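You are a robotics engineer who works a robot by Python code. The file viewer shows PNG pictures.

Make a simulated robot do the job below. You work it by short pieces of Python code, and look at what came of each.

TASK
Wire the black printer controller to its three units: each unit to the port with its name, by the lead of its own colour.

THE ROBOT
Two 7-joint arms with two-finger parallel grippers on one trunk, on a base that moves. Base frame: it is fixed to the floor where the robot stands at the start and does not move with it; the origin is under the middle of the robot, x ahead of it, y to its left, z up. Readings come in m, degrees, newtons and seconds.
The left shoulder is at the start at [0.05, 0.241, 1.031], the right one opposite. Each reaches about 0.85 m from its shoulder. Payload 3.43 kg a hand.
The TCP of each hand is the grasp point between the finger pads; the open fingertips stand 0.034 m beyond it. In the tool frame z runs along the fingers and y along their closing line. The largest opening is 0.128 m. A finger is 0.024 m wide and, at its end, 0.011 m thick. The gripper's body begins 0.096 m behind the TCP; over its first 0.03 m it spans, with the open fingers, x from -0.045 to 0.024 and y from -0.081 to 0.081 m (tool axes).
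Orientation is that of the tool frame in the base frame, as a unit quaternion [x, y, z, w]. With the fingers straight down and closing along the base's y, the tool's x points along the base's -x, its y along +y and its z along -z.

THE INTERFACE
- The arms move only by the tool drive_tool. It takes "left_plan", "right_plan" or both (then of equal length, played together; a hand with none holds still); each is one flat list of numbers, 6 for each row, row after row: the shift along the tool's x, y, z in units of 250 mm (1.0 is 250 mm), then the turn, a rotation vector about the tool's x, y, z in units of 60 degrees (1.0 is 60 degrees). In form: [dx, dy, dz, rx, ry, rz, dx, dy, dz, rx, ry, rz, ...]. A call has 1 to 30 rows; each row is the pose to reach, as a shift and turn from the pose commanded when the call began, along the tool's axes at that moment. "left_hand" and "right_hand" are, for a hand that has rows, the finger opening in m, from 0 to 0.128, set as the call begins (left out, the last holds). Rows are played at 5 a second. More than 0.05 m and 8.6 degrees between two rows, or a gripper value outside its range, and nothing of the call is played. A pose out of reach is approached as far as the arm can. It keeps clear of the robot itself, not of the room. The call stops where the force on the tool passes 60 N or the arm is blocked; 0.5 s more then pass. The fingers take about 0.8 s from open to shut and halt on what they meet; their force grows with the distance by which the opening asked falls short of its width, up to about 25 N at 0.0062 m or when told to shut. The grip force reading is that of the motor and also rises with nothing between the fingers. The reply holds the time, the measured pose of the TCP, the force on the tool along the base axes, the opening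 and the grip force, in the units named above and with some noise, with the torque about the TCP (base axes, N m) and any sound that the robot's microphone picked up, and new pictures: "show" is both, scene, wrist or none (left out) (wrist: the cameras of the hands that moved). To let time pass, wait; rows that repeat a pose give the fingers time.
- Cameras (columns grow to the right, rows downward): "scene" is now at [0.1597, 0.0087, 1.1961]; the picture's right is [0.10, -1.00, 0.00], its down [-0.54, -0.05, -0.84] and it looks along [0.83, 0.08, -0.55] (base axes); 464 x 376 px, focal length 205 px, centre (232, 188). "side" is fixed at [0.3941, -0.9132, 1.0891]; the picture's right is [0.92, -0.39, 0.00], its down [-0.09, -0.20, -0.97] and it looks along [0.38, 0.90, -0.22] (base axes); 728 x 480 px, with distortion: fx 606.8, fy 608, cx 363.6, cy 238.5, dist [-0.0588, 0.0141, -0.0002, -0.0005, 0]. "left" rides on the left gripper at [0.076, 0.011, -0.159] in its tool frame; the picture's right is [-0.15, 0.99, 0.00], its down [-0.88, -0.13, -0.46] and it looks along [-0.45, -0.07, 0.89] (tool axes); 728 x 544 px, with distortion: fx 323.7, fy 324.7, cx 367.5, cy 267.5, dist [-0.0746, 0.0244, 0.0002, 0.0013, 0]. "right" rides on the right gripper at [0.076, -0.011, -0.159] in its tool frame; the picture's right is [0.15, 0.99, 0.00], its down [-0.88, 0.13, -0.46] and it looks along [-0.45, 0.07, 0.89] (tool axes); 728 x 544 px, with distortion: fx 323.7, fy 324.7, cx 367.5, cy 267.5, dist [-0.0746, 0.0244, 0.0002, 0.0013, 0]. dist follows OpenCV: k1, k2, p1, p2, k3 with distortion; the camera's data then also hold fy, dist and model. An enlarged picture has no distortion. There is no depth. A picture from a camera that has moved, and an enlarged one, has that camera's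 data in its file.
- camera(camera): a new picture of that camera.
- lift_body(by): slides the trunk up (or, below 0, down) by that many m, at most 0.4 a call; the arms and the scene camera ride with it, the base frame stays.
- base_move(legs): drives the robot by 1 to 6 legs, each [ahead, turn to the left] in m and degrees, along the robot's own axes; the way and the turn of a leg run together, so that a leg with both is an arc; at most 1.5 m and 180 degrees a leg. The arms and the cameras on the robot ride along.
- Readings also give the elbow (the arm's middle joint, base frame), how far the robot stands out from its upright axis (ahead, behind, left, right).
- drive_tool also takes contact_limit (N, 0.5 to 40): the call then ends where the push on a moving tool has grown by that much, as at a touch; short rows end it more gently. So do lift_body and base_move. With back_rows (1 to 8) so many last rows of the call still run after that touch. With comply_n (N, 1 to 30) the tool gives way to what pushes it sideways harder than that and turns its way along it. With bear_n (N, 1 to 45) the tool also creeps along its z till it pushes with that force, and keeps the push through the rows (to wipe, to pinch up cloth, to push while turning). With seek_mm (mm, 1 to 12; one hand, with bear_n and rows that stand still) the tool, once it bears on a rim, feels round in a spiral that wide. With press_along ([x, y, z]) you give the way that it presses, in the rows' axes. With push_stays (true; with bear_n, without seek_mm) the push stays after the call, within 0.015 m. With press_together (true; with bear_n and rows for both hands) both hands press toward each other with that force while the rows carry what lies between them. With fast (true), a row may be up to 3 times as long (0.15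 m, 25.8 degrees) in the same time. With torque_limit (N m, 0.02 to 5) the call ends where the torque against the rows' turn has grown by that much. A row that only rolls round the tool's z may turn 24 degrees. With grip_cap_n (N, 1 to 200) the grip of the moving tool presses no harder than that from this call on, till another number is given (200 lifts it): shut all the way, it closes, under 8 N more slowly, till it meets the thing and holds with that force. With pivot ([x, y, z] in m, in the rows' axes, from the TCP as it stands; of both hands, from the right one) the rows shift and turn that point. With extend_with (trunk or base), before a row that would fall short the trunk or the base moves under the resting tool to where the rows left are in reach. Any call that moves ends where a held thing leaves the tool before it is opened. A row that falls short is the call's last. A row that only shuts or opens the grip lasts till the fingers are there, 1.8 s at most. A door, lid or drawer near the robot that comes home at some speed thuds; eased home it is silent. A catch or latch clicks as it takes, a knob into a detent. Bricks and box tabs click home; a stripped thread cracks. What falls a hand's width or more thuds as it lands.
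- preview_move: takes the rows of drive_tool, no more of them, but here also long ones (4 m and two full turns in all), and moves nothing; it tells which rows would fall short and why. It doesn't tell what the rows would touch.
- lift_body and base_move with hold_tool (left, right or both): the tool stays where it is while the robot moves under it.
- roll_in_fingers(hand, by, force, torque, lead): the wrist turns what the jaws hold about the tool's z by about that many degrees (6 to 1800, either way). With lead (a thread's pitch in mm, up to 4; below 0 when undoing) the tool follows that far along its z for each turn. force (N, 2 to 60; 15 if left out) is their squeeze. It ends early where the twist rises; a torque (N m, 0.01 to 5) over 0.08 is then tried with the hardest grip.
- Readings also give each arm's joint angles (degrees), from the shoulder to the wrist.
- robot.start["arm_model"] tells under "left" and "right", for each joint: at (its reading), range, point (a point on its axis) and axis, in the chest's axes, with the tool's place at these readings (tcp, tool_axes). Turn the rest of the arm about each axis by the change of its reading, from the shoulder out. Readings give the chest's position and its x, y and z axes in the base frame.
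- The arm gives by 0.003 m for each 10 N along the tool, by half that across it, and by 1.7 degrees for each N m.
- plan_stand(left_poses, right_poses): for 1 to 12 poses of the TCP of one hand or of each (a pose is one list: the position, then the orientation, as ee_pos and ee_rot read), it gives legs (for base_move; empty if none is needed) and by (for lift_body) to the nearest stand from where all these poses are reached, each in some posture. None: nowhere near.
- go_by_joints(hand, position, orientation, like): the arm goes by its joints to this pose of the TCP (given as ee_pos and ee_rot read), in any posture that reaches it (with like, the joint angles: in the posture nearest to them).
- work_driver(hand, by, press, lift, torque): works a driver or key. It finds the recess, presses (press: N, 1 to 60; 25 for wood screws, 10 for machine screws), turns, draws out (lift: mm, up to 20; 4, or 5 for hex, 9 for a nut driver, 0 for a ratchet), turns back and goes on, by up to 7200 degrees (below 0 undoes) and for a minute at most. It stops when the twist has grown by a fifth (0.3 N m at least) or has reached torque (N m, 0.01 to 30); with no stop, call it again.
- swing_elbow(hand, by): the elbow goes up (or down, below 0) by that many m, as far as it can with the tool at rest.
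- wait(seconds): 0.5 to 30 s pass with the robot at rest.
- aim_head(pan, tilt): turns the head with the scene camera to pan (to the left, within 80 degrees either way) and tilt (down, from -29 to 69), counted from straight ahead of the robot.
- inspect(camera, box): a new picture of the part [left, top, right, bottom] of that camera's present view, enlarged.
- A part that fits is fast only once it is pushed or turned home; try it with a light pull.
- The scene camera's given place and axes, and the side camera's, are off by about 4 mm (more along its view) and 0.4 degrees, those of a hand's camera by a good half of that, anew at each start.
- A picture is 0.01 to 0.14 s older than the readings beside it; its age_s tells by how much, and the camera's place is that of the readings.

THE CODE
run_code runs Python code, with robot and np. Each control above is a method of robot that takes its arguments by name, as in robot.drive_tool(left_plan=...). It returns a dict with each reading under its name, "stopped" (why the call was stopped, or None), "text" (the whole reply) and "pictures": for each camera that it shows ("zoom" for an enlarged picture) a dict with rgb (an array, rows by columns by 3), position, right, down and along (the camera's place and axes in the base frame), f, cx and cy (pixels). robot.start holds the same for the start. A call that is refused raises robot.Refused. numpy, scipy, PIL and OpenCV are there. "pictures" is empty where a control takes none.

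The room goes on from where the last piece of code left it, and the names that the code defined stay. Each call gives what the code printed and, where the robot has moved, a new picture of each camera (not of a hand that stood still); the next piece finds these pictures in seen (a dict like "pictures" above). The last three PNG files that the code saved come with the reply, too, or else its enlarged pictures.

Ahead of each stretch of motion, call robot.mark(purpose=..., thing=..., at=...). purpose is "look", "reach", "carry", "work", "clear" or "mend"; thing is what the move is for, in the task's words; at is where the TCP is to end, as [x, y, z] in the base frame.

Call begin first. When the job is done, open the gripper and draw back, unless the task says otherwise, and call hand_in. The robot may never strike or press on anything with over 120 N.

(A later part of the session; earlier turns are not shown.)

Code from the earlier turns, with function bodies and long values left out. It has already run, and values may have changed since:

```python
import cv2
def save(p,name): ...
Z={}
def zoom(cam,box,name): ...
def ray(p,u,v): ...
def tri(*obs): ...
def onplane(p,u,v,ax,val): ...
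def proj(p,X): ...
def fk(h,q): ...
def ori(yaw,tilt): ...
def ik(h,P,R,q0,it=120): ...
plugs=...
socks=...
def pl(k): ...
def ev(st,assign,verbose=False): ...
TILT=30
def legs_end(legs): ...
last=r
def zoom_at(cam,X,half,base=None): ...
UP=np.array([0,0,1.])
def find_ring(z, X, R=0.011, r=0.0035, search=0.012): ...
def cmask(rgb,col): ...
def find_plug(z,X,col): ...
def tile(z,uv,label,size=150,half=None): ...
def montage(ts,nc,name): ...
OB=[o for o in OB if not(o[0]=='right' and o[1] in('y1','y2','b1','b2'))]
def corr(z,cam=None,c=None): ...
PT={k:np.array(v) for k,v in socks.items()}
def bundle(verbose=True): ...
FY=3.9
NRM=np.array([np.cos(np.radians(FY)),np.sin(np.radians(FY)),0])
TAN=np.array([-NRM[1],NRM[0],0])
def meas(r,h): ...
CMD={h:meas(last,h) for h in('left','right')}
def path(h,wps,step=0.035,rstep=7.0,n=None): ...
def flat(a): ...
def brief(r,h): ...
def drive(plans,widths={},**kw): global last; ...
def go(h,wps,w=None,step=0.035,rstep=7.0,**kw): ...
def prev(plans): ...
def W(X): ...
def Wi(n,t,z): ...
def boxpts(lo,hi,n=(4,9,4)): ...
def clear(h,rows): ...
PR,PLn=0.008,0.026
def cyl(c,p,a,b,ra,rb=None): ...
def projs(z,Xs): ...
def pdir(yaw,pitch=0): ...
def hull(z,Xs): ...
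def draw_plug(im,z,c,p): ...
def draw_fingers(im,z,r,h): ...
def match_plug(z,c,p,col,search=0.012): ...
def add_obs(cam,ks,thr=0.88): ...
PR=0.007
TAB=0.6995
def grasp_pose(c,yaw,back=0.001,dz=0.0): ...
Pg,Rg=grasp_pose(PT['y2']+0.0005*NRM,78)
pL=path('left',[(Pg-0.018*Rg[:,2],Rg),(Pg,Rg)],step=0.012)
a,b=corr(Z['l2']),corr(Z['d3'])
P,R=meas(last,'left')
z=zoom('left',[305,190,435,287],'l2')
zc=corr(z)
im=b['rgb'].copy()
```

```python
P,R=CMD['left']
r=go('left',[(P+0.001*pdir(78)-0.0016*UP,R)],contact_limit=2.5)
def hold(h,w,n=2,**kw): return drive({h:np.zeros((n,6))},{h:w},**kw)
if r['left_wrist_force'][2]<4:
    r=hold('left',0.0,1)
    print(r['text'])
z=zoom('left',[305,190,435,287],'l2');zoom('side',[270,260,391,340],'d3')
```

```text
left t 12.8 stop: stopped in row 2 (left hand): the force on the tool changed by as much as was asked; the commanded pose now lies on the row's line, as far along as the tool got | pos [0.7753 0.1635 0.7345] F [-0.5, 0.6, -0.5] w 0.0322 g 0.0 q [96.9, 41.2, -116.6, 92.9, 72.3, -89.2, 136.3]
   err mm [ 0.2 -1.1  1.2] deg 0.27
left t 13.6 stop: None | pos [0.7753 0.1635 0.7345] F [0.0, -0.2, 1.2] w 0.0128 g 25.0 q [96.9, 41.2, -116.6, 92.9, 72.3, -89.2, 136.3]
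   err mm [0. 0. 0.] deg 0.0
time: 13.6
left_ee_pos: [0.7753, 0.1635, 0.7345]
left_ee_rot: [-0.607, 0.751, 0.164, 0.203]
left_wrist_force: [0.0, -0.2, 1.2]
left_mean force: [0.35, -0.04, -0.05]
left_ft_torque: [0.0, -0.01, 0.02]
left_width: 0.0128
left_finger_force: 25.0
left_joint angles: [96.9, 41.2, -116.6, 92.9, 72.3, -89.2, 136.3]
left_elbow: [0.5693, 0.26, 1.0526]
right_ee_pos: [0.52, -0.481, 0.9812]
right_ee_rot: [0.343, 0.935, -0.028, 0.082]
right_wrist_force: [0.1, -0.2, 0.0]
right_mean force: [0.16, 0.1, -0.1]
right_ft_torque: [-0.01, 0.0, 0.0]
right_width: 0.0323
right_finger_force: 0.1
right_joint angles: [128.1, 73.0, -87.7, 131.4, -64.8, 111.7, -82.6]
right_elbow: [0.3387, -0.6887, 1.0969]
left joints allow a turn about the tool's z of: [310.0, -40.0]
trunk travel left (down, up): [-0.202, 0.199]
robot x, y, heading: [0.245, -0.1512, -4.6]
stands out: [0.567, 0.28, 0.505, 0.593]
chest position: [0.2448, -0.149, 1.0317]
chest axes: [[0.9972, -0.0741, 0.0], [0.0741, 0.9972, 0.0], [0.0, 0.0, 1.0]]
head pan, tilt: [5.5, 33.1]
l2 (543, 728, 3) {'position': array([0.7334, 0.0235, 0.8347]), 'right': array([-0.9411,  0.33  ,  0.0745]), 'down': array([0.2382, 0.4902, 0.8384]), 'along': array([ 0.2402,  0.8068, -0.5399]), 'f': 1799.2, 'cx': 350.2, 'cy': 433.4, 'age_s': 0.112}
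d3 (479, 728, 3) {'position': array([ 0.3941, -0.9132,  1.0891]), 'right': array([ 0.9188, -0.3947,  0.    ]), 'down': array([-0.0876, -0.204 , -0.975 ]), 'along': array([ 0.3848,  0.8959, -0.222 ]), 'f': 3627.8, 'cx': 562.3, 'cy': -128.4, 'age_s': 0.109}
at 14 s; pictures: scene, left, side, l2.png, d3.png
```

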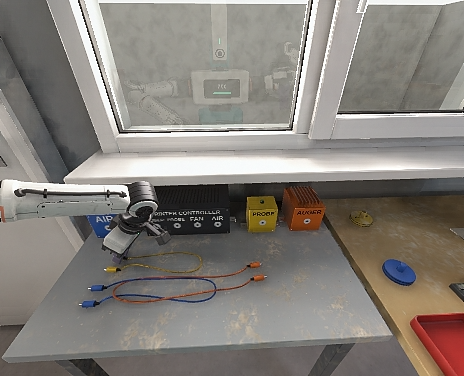

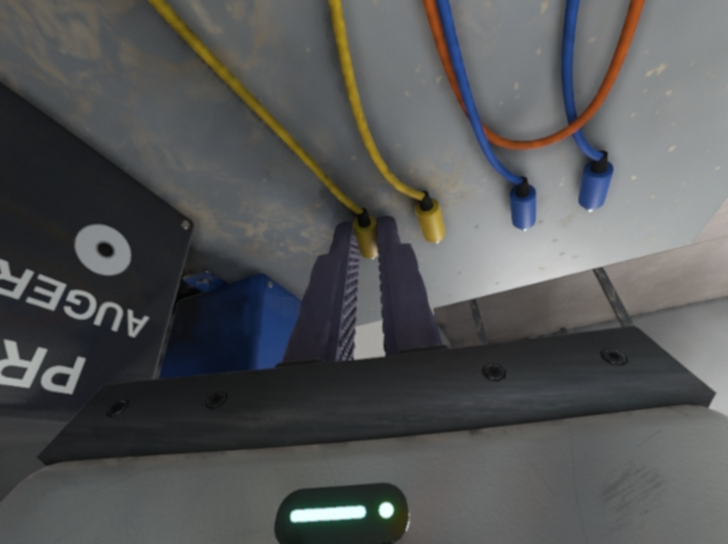

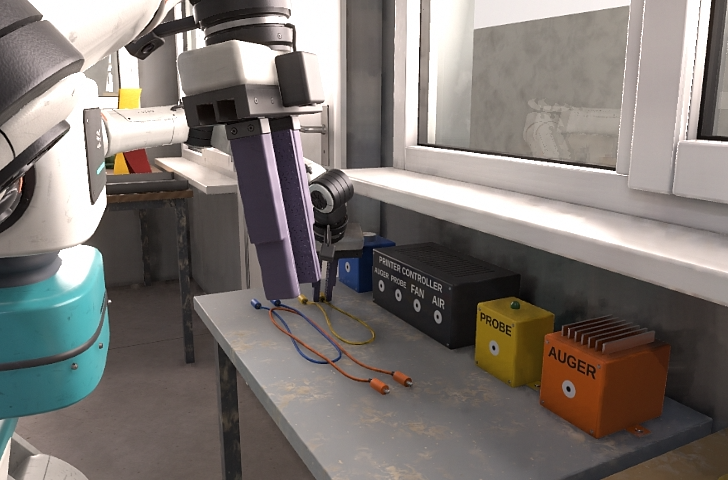

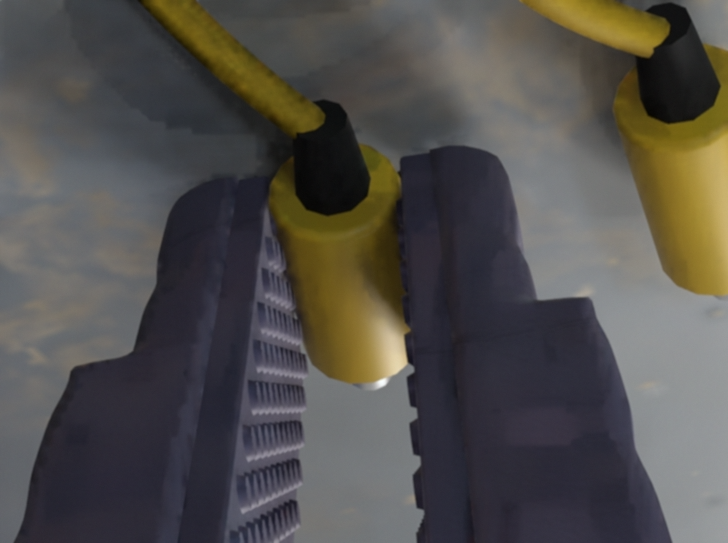

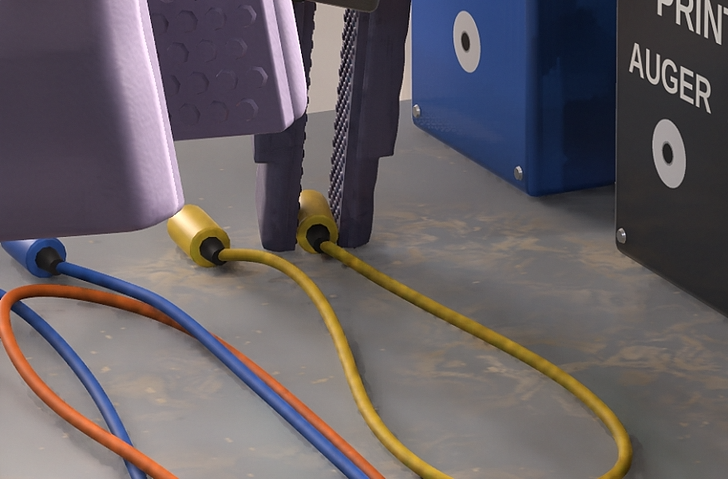

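```python
TAB=0.6990
P,R=meas(last,'left');ct=(PT['y2']-P)@R;print('plug in tool',ct);ct[1]=0
RI=ori(FY,TILT)
def ins_pose(k,gap,ct,R=RI):
    # gap: from the pin's tip to the face
    return PT[k]-(gap+0.0095+PLn/2)*NRM-R@ct,R
def at_plug(n,t,z,yaw,ct):
    R=ori(yaw,TILT);return Wi(n,t,z)-R@ct,R
tg=ins_pose('uPRO',0.010,ct)
pL=path('left',[at_plug(-0.088,0.145,0.73,68,ct),at_plug(-0.07,0.03,0.765,28,ct),at_plug(-0.06,-0.2,0.752,FY,ct),tg],step=0.03);clear('left',pL)
pv=robot.preview_move(left_plan=flat(pL))['text'];print(pv)
if pv.startswith('every'):
    robot.mark(purpose="carry",thing="yellow lead's plug to the PROBE unit",at=flat(tg[0]))
    r=drive(dict(left=pL))
```

```text
plug in tool [-0.001   0.0009  0.0328]
clearances {('body', 'sill'): (0.017, 2), ('body', 'ctrl'): (0.034, 0), ('block', 'sill'): (0.035, 18), ('neck', 'sill'): (0.042, 0), ('wrist', 'sill'): (0.024, 0)} of 19
every row is in reach
left t 17.9 stop: None | pos [ 0.8429 -0.2429  0.7735] F [0.9, 0.6, 0.5] w 0.0128 g 25.0 q [94.4, -4.8, -107.6, 64.8, 71.2, -70.5, 84.9]
   err mm [0.7 1.8 1.5] deg 0.33
at 18 s; pictures: scene, left, side
```

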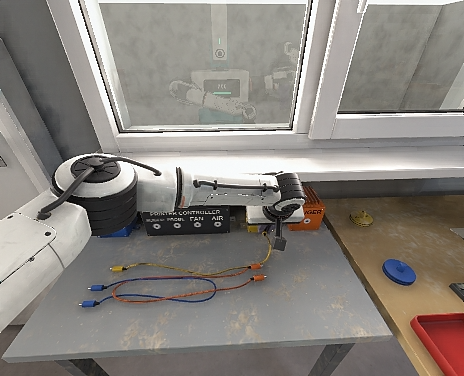

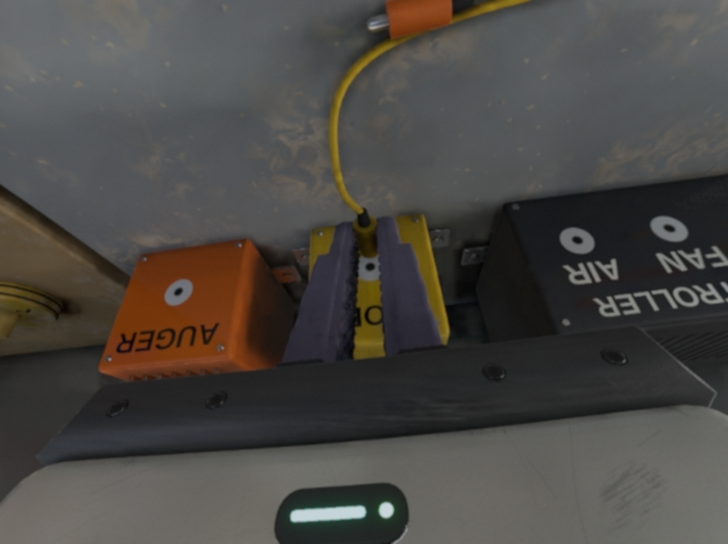

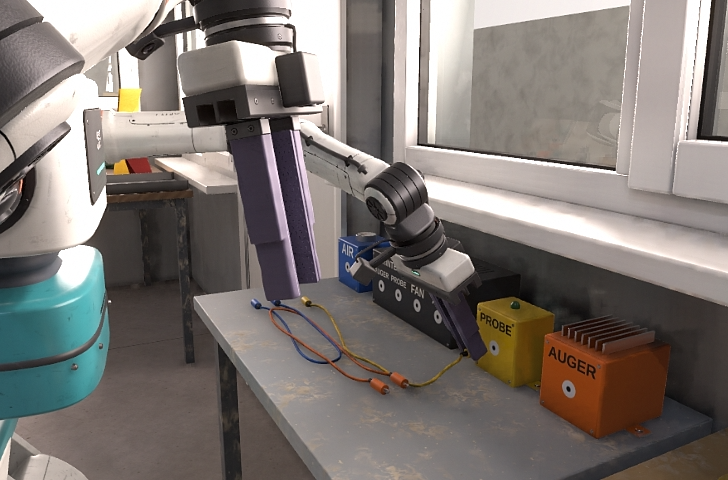

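```python
def look_ins(h,k,ct,pitch=0):
    P,R=meas(last,h);c=P+R@ct;p=R@RI.T@pdir(FY,pitch);ims=[];out={}
    for cam in(h,'side'):
        z=zoom_at(cam,(c+PT[k])/2,0.025);zc=corr(z);im=z['rgb'].copy();out[cam]=zc
        draw_plug(im,zc,c,p);cv2.drawMarker(im,tuple(int(round(a)) for a in proj(zc,PT[k])),(255,0,0),cv2.MARKER_CROSS,15,1)
        save(im,cam+'_i.png')
    return out
V=look_ins('left','uPRO',ct)
add_obs('left',['uAUG','cAIR','cFAN'])
```

```text
left uAUG 0.94 off mm [0.2 0.9]
left cAIR 0.94 off mm [-0.1 -0.3]
left cFAN 0.95 off mm [-0.1 -0.5]
at 18 s; pictures: left_i.png, side_i.png
```

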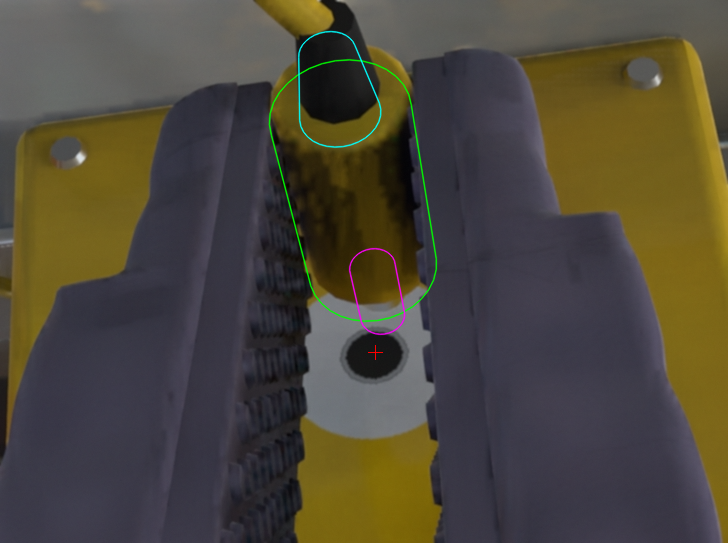

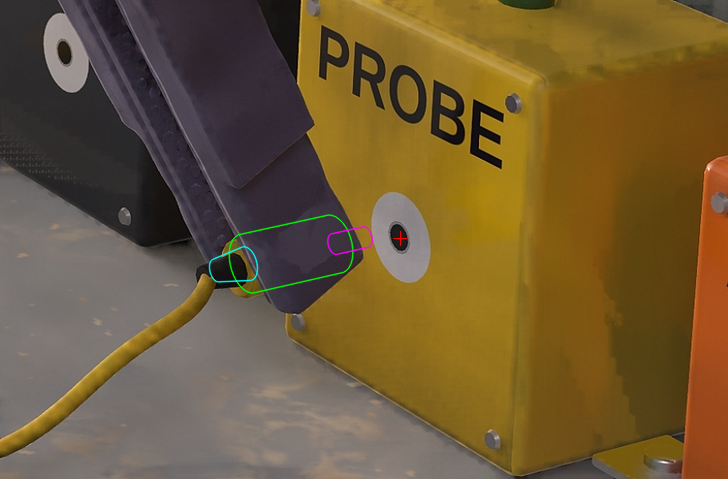

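```python
P,R=meas(last,'left')
OB.append(('left','uPRO',zoom_at('left',(P+R@ct+PT['uPRO'])/2,0.025),np.array([374.5,355.])))
Xh,e=tri((V['left'],374.5,355),(V['side'],399.5,237.5));print('hole',W(Xh),e)
Xn,e=tri((V['left'],335,17),(V['side'],203,275));print('neck end',W(Xn),e)
Xr,e=tri((V['left'],341,95),(V['side'],238,270));print('rear centre',W(Xr),e)
print('model centre',W(P+R@ct),'tip centre',W(P+0.034*R[:,2]))
save(cv2.resize(V['side']['rgb'][200:330,180:440],None,fx=3.5,fy=3.5,interpolation=cv2.INTER_CUBIC),'a.png')
save(cv2.convertScaleAbs(V['left']['rgb'],alpha=1.6),'b.png')
```

```text
hole [-0.0006 -0.274   0.7444] [np.float64(0.2), np.float64(0.2)]
neck end [-0.0571 -0.271   0.7442] [np.float64(0.2), np.float64(0.2)]
rear centre [-0.0471 -0.2718  0.7443] [np.float64(0.4), np.float64(0.4)]
model centre [-0.0322 -0.2722  0.7455] tip centre [-0.0324 -0.2722  0.744 ]
at 18 s; pictures: a.png, b.png
```

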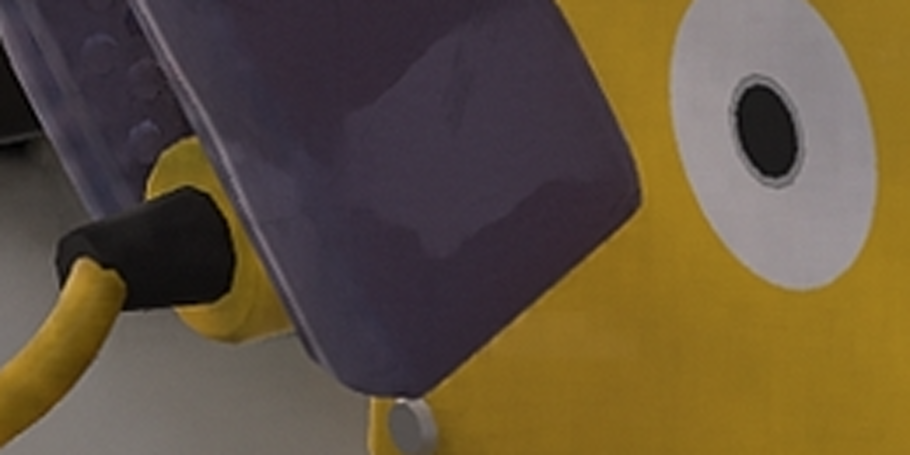

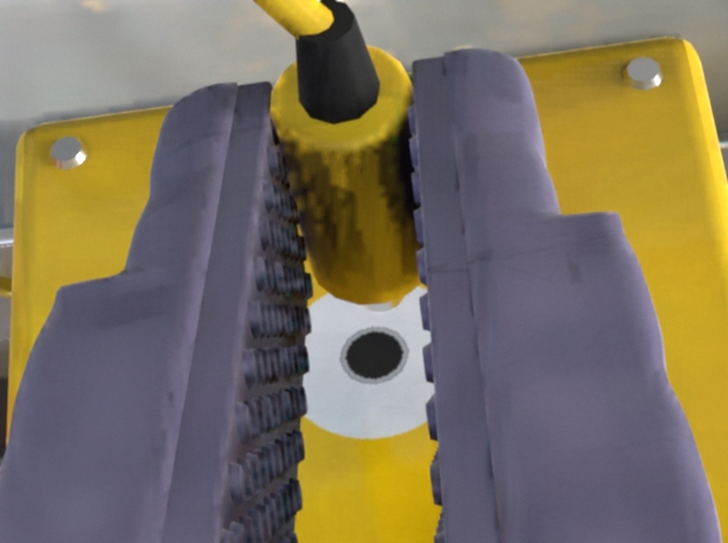

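```python
print('pin',W(onplane(V['left'],378,292,2,0.7443)),'front',W(onplane(V['left'],367,258,2,0.7443)))
P,R=CMD['left'];Pstart=meas(last,'left')[0]
robot.mark(purpose="work",thing="yellow lead's plug into the PROBE unit",at=flat(P+0.021*NRM-0.0017*TAN))
rows=np.array([np.r_[(a*NRM+b*TAN)@R/0.25,0,0,0] for a,b in[(0.004,-0.0012),(0.007,-0.0017),(0.010,-0.0017),(0.012,-0.0017),(0.014,-0.0017),(0.016,-0.0017),(0.018,-0.0017),(0.020,-0.0017),(0.022,-0.0017)]])
r=drive(dict(left=rows),contact_limit=6)
print(W(r['left_ee_pos'])-W(Pstart));print(r['text'][:600])
V=look_ins('left','uPRO',ct)
```

```text
pin [-0.0127 -0.2722  0.7443] front [-0.0194 -0.2726  0.7443]
left t 20.0 stop: stopped in row 8 (left hand): the force on the tool changed by as much as was asked; the commanded pose now lies on the row's line, as far along as the tool got | pos [ 0.8572 -0.2445  0.7739] F [0.6, 0.5, -0.9] w 0.0128 g 25.5 q [93.3, -6.4, -106.9, 59.4, 71.6, -69.9, 81.1]
   err mm [-7.1  0.4  1.9] deg 0.24
[ 0.0142 -0.0026  0.0004]
time: 20.0
left_ee_pos: [0.8572, -0.2445, 0.7739]
left_ee_rot: [-0.034, 0.966, 0.009, 0.257]
left_wrist_force: [0.6, 0.5, -0.9]
left_ft_torque: [0.04, 0.01, 0.01]
left_width: 0.0128
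left_finger_force: 25.5
left_joint angles: [93.3, -6.4, -106.9, 59.4, 71.6, -69.9, 81.1]
left_elbow: [0.6128, 0.0128, 1.0413]
right_ee_pos: [0.5201, -0.481, 0.9812]
right_ee_rot: [0.343, 0.935, -0.028, 0.082]
right_wrist_force: [0.2, 0.0, -0.4]
right_ft_torque: [-0.03, -0.03, -0.02]
right_width: 0.0323
right_finger_force: 0.1
right_joint angles: [128.2, 73.0, -87.6, 131.4, -64.8, 111.8, -82.6]
right_elbow: [0.3387,
at 20 s; pictures: scene, left, side, left_i.png, side_i.png
```

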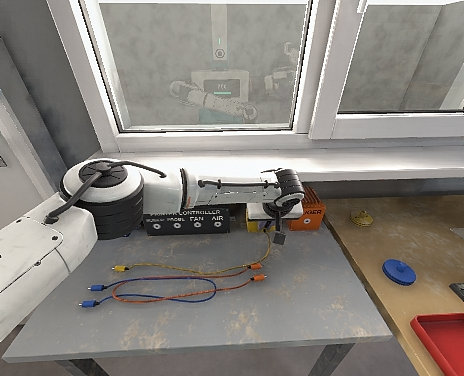

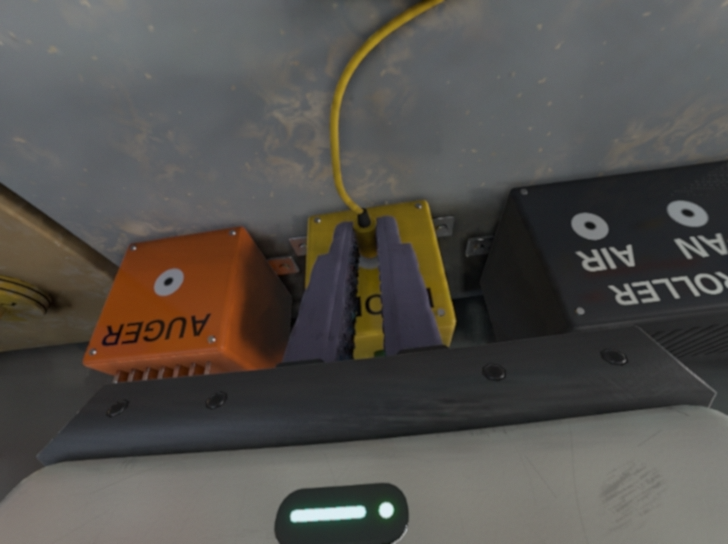

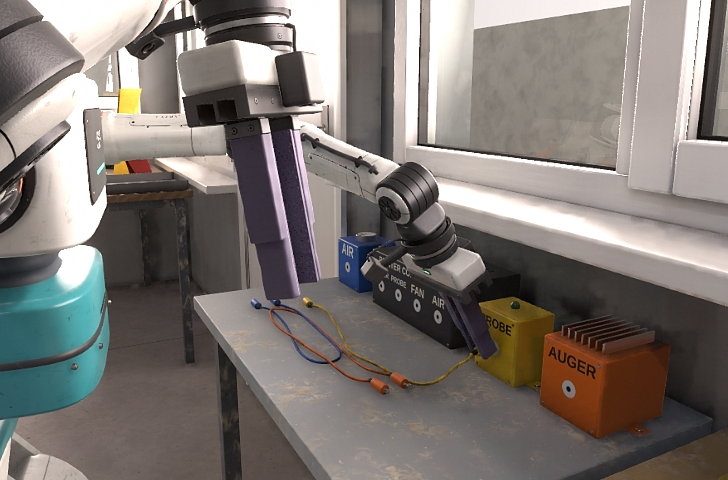

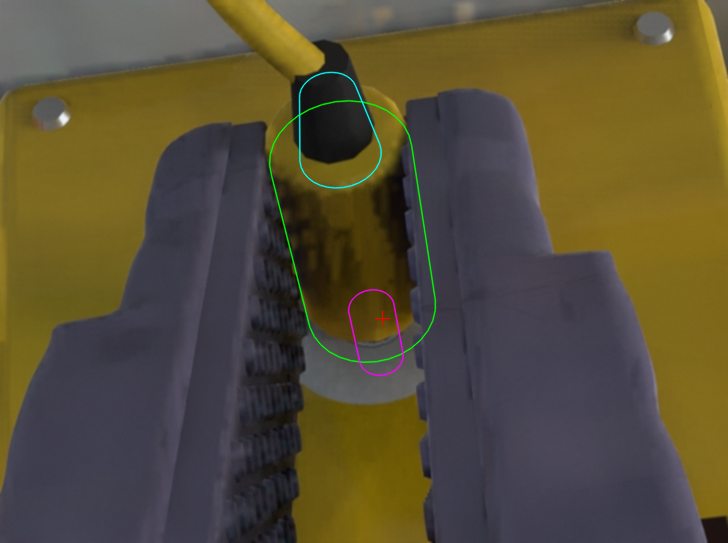

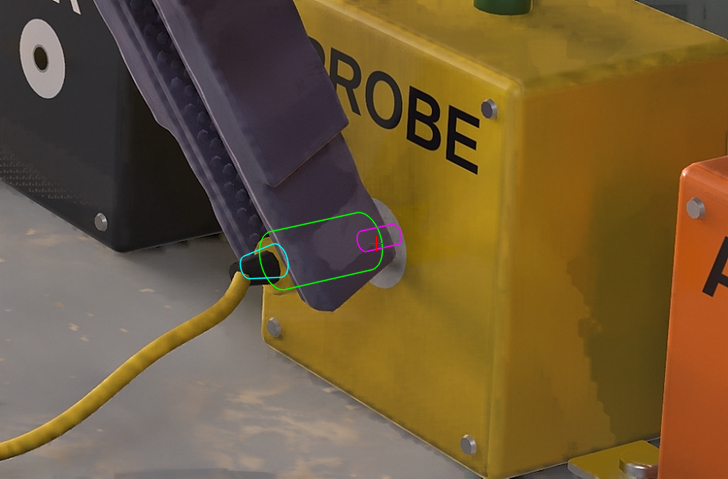

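```python
def rel(h,lst):
    R=CMD[h][1];return np.array([np.r_[(a*NRM+b*TAN+c*UP)@R/0.25,0,0,0] for a,b,c in lst])
def extra(r):
    known=set(robot.start.keys())
    print({k:v for k,v in r.items() if k not in known})
r=drive(dict(left=rel('left',[(a,0.0005,-0.0002) for a in(0.002,0.004,0.006,0.008,0.010,0.012)])),contact_limit=18)
print(W(r['left_ee_pos'])-W(Pstart));extra(r)
V=look_ins('left','uPRO',ct)
```

```text
left t 21.4 stop: None | pos [ 0.8644 -0.2447  0.7756] F [-12.0, 1.7, 1.2] w 0.0128 g 25.6 q [92.6, -7.4, -106.2, 55.8, 72.6, -70.0, 78.1]
   err mm [-4.7 -1.5  1.9] deg 0.85
[ 0.0213 -0.0033  0.0021]
{"left joints allow a turn about the tool's z of": [250.0, -100.0], 'heard': 'snap'}
at 21 s; pictures: scene, left, side, left_i.png, side_i.png
```

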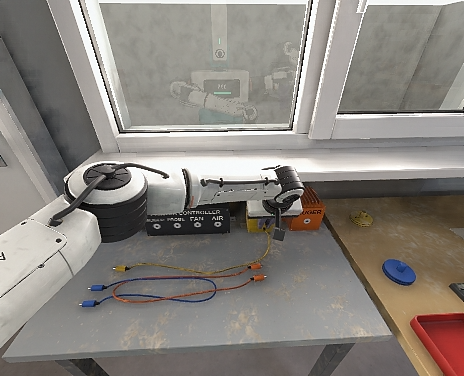

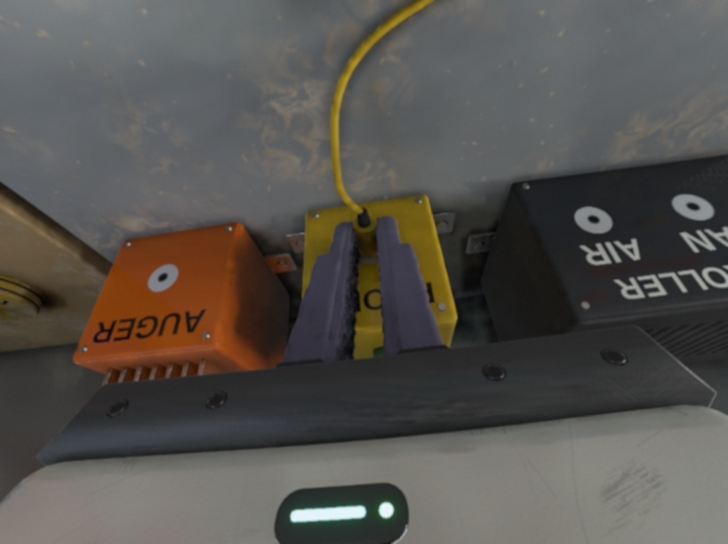

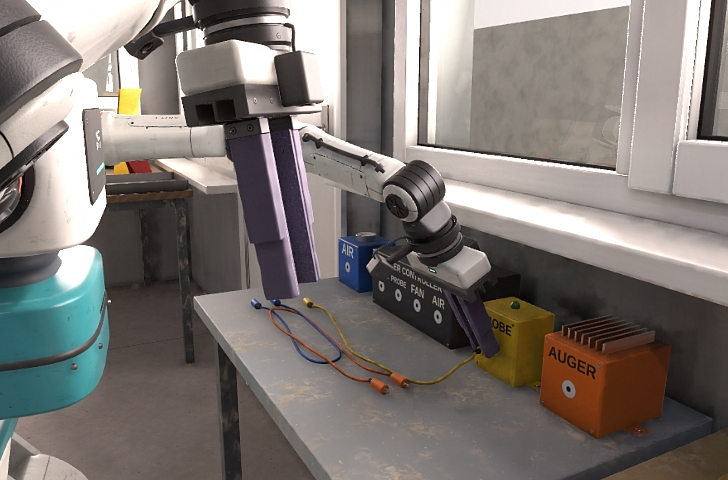

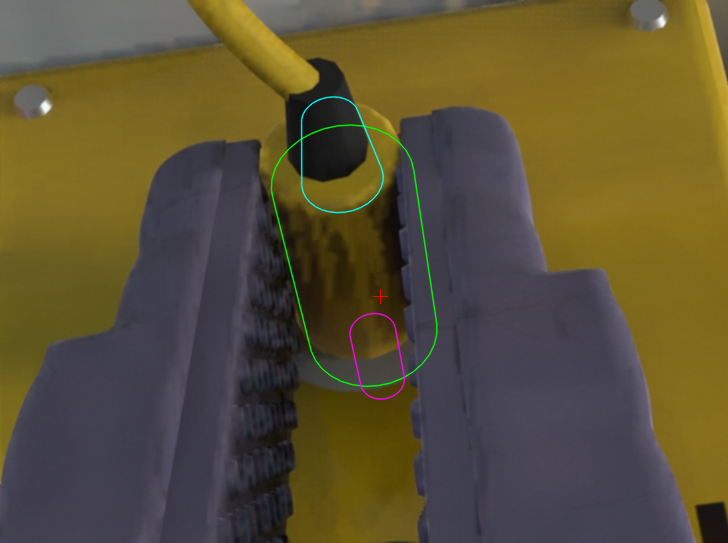

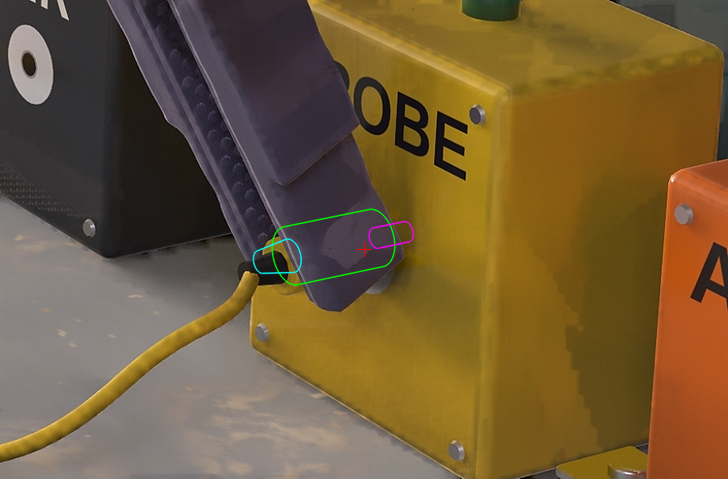

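```python
r=drive(dict(left=rel('left',[(-0.004,0,0),(-0.0062,0,0),(-0.0062,0,0),(-0.0062,0,0)])))
print(W(r['left_ee_pos'])-W(Pstart));extra(r)
V=look_ins('left','uPRO',ct)
```

```text
left t 22.3 stop: None | pos [ 0.864  -0.2446  0.7752] F [2.6, 1.3, -2.3] w 0.0128 g 25.2 q [92.8, -6.9, -106.4, 57.4, 71.6, -69.8, 79.6]
   err mm [ 1.  -1.   1.5] deg 0.32
[ 0.0209 -0.0031  0.0017]
{'left_mean force': [1.19, 1.43, -2.51], 'right_mean force': [0.02, 0.25, 0.27], "left joints allow a turn about the tool's z of": [250.0, -110.0]}
at 22 s; pictures: scene, side, left_i.png, side_i.png
```

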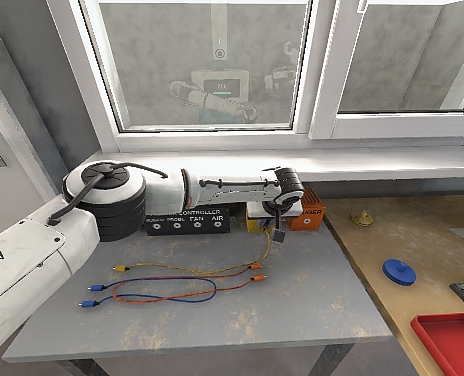

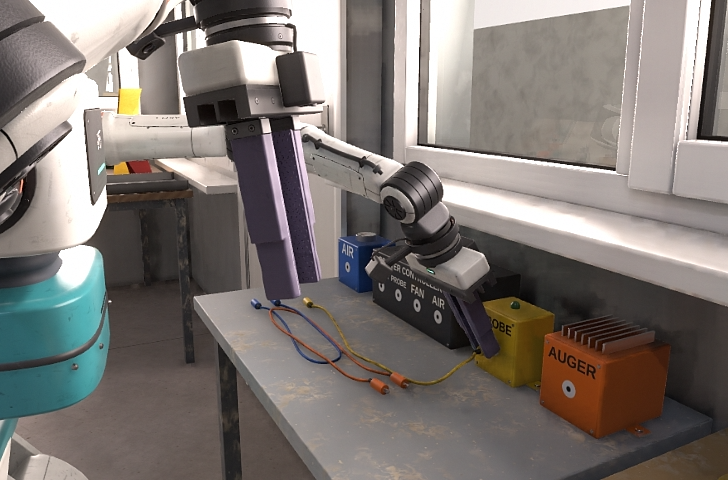

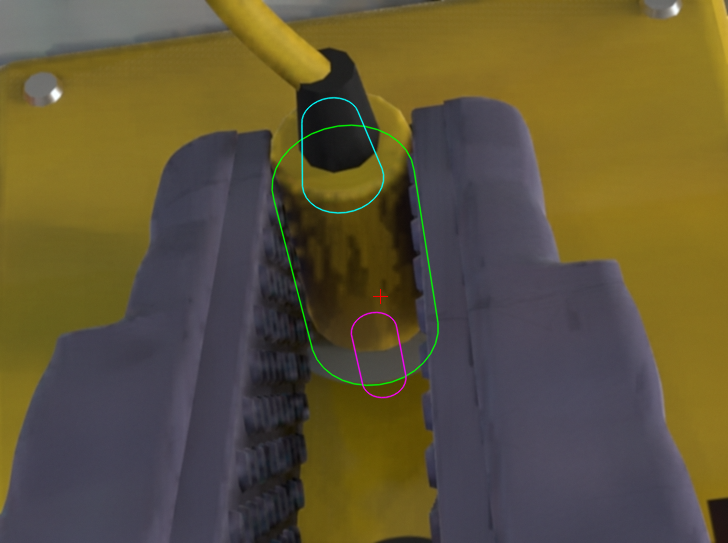

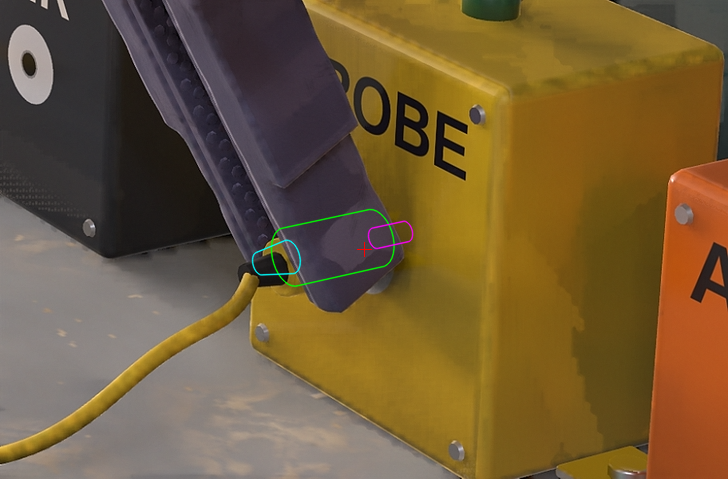

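```python
from scipy.optimize import minimize
ZP=0.7063
def fit_plug(k,c0,yaw0,cams,free_z=False):
    zs=[]
    for cam in cams:
        z=zoom_at(cam,c0,0.035)
        if z is None: continue
        zc=corr(z);zc['m']=cv2.GaussianBlur(cmask(z['rgb'],k[0]).astype(np.float32),(0,0),1.2)
        zc['dark']=cv2.GaussianBlur(((z['rgb'].max(2)<50)&~cmask(z['rgb'],k[0])).astype(np.float32),(0,0),1.2);zs.append(zc)
    def fill(z,Xs):
        im=np.zeros(z['m'].shape,np.uint8);cv2.fillPoly(im,[np.round(hull(z,Xs)*16).astype(np.int32)],255,cv2.LINE_AA,4);return im.astype(np.float32)/255
    def un(v): return np.array([v[0]/1000,v[1]/1000,v[3]/1000 if free_z else ZP]),pdir(v[2]*3)
    def cost(v):
        c,p=un(v);t=0
        for z in zs:
            B=fill(z,cyl(c,p,-PLn/2,PLn/2,PR));N=fill(z,cyl(c,p,-PLn/2-0.010,-PLn/2,0.0027,0.004))
            if (z['position']-(c-PLn/2*p))@p<0: B=B*(1-N)
            else: N=N*(1-B)
            t-=((B*(2*z['m']-1)).sum()+(N*(2*z['dark']-1)).sum())*((c-z['position'])@z['along']/z['f'])**2*1e6
        return t
    v0=np.array([c0[0]*1000,c0[1]*1000,yaw0/3]+([c0[2]*1000] if free_z else []))
    for sc in(3,1):
        s=minimize(cost,v0,method='Nelder-Mead',options=dict(initial_simplex=np.vstack([v0,v0+sc*np.eye(len(v0))]),xatol=0.05,fatol=0.1));v0=s.x
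    c,p=un(v0);ims=[]
    for z in zs:
        im=z['rgb'].copy();draw_plug(im,z,c,p);ims.append(cv2.resize(im,(int(im.shape[1]*400/im.shape[0]),400)))
    save(np.hstack(ims),'fit.png');print(k,c,'yaw',round(v0[2]*3,1),'score',round(-s.fun/len(zs)))
    return c,v0[2]*3
c0,e=tri((corr(seen['scene'],'scene'),120,268),(corr(seen['side'],'side'),305,301));print(c0,e)
c,yaw=fit_plug('y1',c0,92,['scene','side'])
```

```text
[0.7373 0.1575 0.7131] [np.float64(2.1), np.float64(2.1)]
y1 [0.7429 0.1587 0.7063] yaw 87.9 score 270
at 22 s; pictures: fit.png
```

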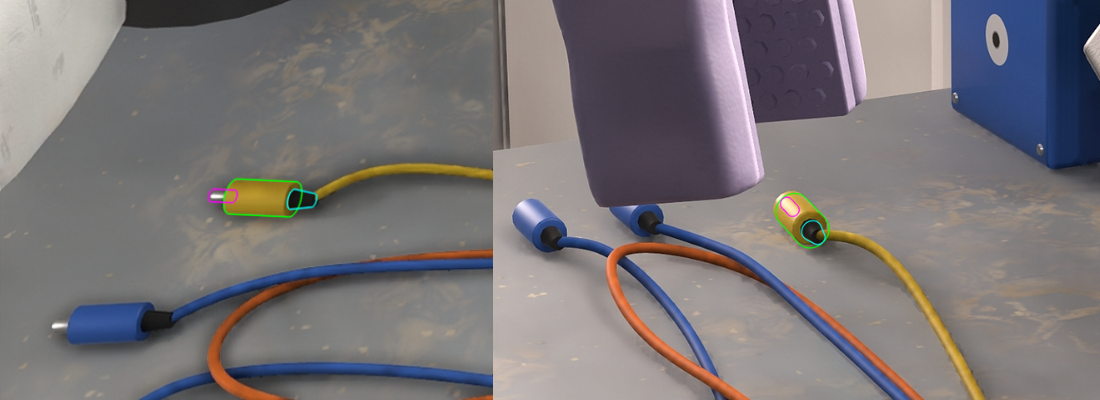

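```python
def release(h,thing,w=0.032):
    P,R=CMD[h];out=P-0.03*R[:,2]-0.02*NRM
    robot.mark(purpose="clear",thing=thing,at=flat(out))
    r=hold(h,w,1);assert r[h+'_width']>w-0.005
    return out,R
Pg,Rg=grasp_pose(c,84,back=0.002,dz=0.0002);cy1=c
Ppre=Pg-0.025*Rg[:,2]
out=release('left',"yellow lead's plug in the PROBE unit")
pL=path('left',[out,(Wi(-0.12,-0.02,0.80),ori(48,TILT)),(Ppre,Rg)]);clear('left',pL)
pv=robot.preview_move(left_plan=flat(pL))['text'];print(pv)
if pv.startswith('every'):
    robot.mark(purpose="reach",thing="yellow lead's other plug",at=flat(Pg))
    r=drive(dict(left=pL))
    c,yaw=fit_plug('y1',cy1,88,['left','side'])
    save(zoom_at('side',PT['uPRO']-0.015*NRM,0.03),'a.png')
```

```text
left t 23.1 stop: None | pos [ 0.8615 -0.2445  0.7757] F [0.9, -1.3, 0.3] w 0.0318 g 0.0 q [92.9, -6.8, -106.3, 57.7, 71.6, -70.0, 79.8]
   err mm [-1.5 -0.9  2. ] deg 0.16
clearances {('body', 'sill'): (0.024, 13), ('block', 'sill'): (0.023, 0), ('neck', 'sill'): (0.043, 0), ('wrist', 'sill'): (0.041, 14)} of 15
every row is in reach
left t 26.5 stop: None | pos [0.7395 0.127  0.7543] F [-0.7, -0.8, -0.3] w 0.0318 g 0.2 q [98.8, 39.1, -114.7, 98.7, 77.7, -95.1, 148.0]
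   err mm [-0.1 -0.3 -2. ] deg 0.27
y1 [0.7426 0.1588 0.7063] yaw 88.7 score 204
at 27 s; pictures: scene, left, side, fit.png, a.png
```

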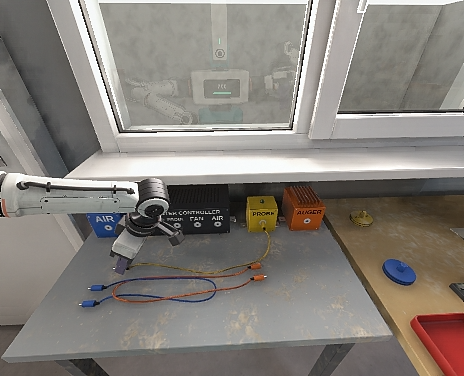

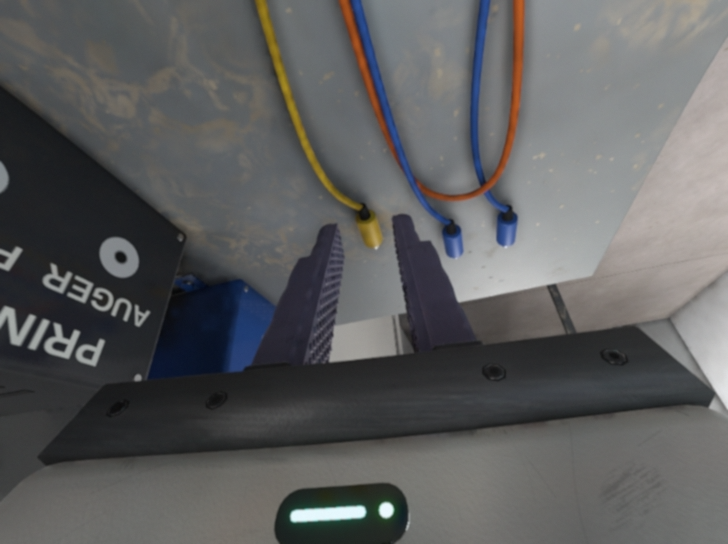

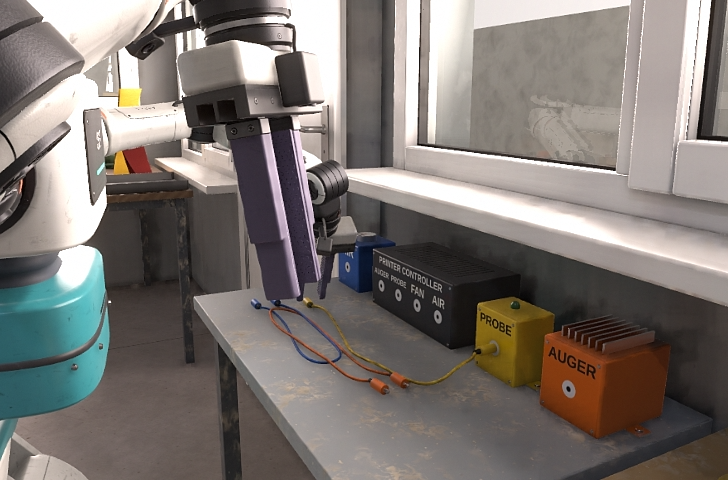

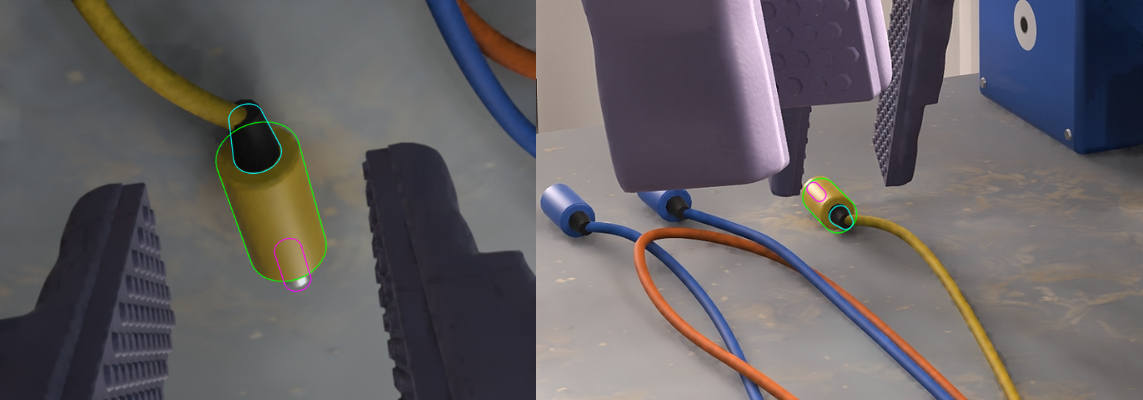

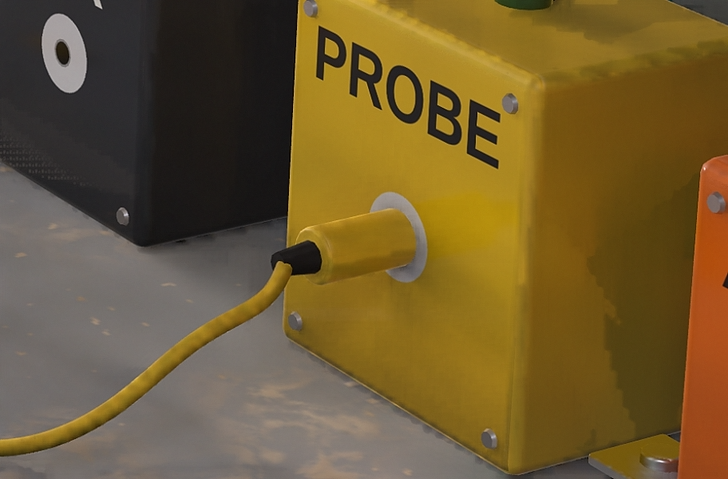

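```python
def sync(h): CMD[h]=(meas(last,h)[0],CMD[h][1])
def take(h,c,yaw,dz=0.0,back=0.002):
    sync(h);Pg,Rg=grasp_pose(c,yaw,back=back,dz=dz)
    r=go(h,[(Pg,Rg)],step=0.008,contact_limit=3)
    if r[h+'_ee_pos'][2]-Pg[2]>0.0025: print('STOPPED HIGH');return None
    r=hold(h,0.0,1);P,R=meas(r,h);ct=(c-P)@R;print('plug in tool',ct);ct[1]=0
    return ct if 0.011<r[h+'_width']<0.0145 else None
def carry(h,wps,thing,step=0.03):
    p=path(h,wps,step=step);clear(h,p)
    pv=robot.preview_move(**{h+'_plan':flat(p)})['text'];print(pv)
    if not pv.startswith('every'): return None
    robot.mark(purpose="carry",thing=thing,at=flat(wps[-1][0]))
    return drive({h:p})
ct=take('left',c,85)
if ct is not None:
    tg=ins_pose('cPRO',0.008,ct)
    r=carry('left',[at_plug(-0.115,0.128,0.728,76,ct),at_plug(-0.07,0.05,0.75,25,ct),tg],"yellow lead's plug to the controller's PROBE port")
    V=look_ins('left','cPRO',ct)
```

```text
left t 27.9 stop: None | pos [0.7421 0.1388 0.7355] F [-0.7, -1.2, 1.3] w 0.0319 g 0.1 q [96.6, 40.0, -115.5, 97.2, 75.9, -93.2, 147.7]
   err mm [ 1.1 -1.1  1.1] deg 0.36
left t 28.8 stop: None | pos [0.742  0.139  0.7355] F [-0.7, 0.1, 1.0] w 0.0126 g 25.1 q [96.6, 40.0, -115.4, 97.3, 75.9, -93.2, 147.7]
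   err mm [ 1.  -0.9  1.1] deg 0.36
plug in tool [-0.0027  0.0012  0.0352]
clearances {('body', 'sill'): (0.027, 1), ('wrist', 'sill'): (0.042, 0), ('block', 'sill'): (0.035, 12), ('neck', 'sill'): (0.049, 12)} of 13
every row is in reach
left t 31.8 stop: None | pos [0.8235 0.0268 0.7735] F [-0.1, 0.8, -0.8] w 0.0126 g 24.7 q [103.4, 42.4, -116.9, 105.5, 63.0, -61.9, 81.4]
   err mm [ 0.7  0.1 -0.4] deg 0.53
at 32 s; pictures: scene, left, side, left_i.png, side_i.png
```

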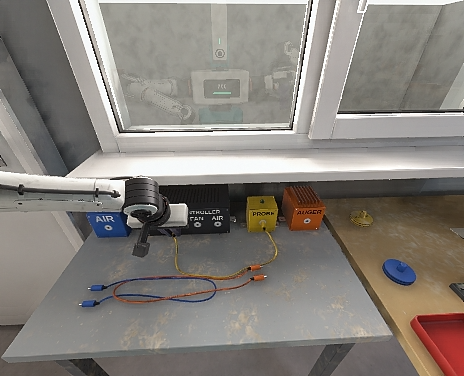

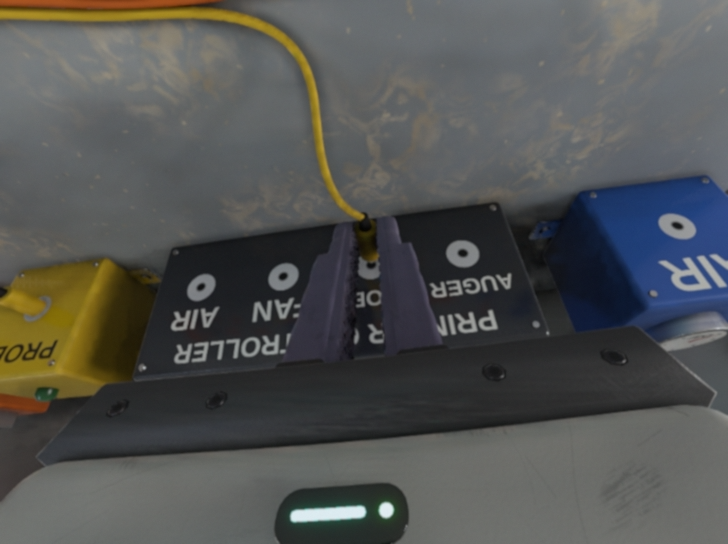

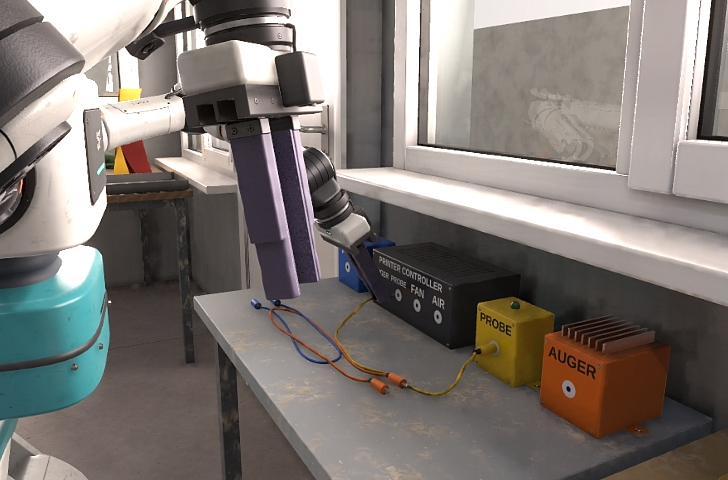

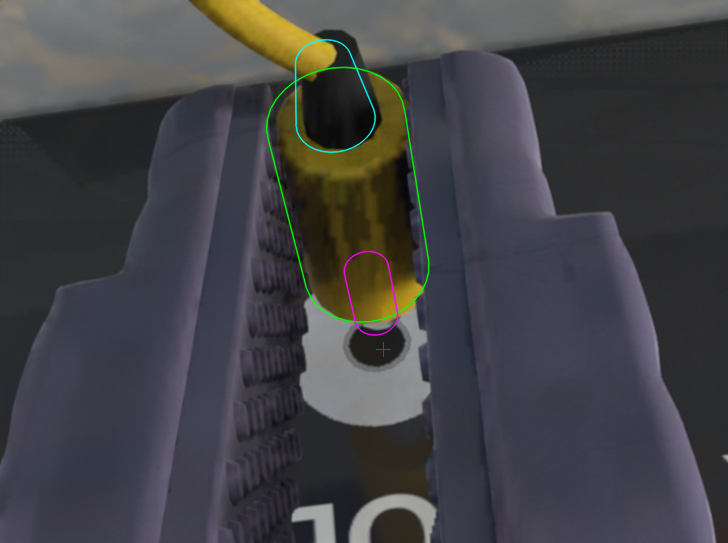

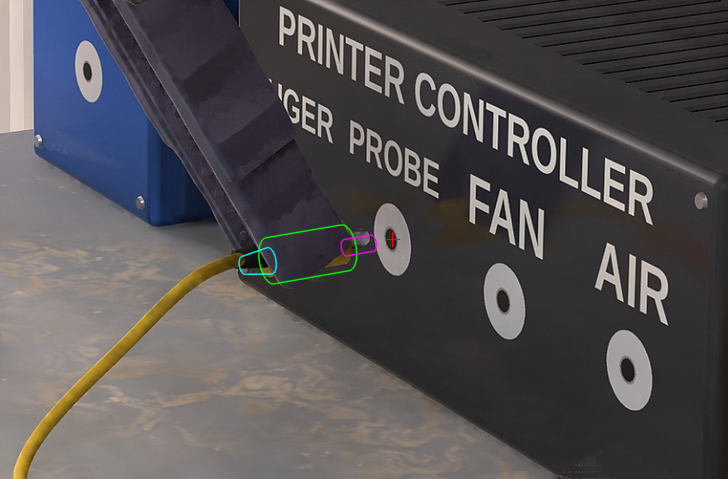

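```python
def crop(z,x0,y0,w,h,s,name,gain=1.5):
    im=cv2.convertScaleAbs(cv2.resize(z['rgb'][y0:y0+h,x0:x0+w],None,fx=s,fy=s,interpolation=cv2.INTER_CUBIC),alpha=gain)
    for x in range((x0//10+1)*10,x0+w,10):
        X=int((x-x0+.5)*s);cv2.line(im,(X,0),(X,8),(0,255,0),1)
        if x%20==0: cv2.putText(im,str(x),(X-12,20),0,0.4,(0,255,0),1)
    for y in range((y0//10+1)*10,y0+h,10):
        Y=int((y-y0+.5)*s);cv2.line(im,(0,Y),(8,Y),(0,255,0),1)
        if y%20==0: cv2.putText(im,str(y),(10,Y+4),0,0.4,(0,255,0),1)
    save(im,name)
crop(V['side'],220,190,200,110,5,'a.png')
save(cv2.convertScaleAbs(V['left']['rgb'],alpha=1.7),'b.png')
zoom('side',[320,330,441,410],'d3');
```

```text
d3 (479, 728, 3) {'position': array([ 0.3941, -0.9132,  1.0891]), 'right': array([ 0.9188, -0.3947,  0.    ]), 'down': array([-0.0876, -0.204 , -0.975 ]), 'along': array([ 0.3848,  0.8959, -0.222 ]), 'f': 3597.9, 'cx': 262.8, 'cy': -542.2, 'age_s': 0.107}
at 32 s; pictures: a.png, b.png, d3.png
```

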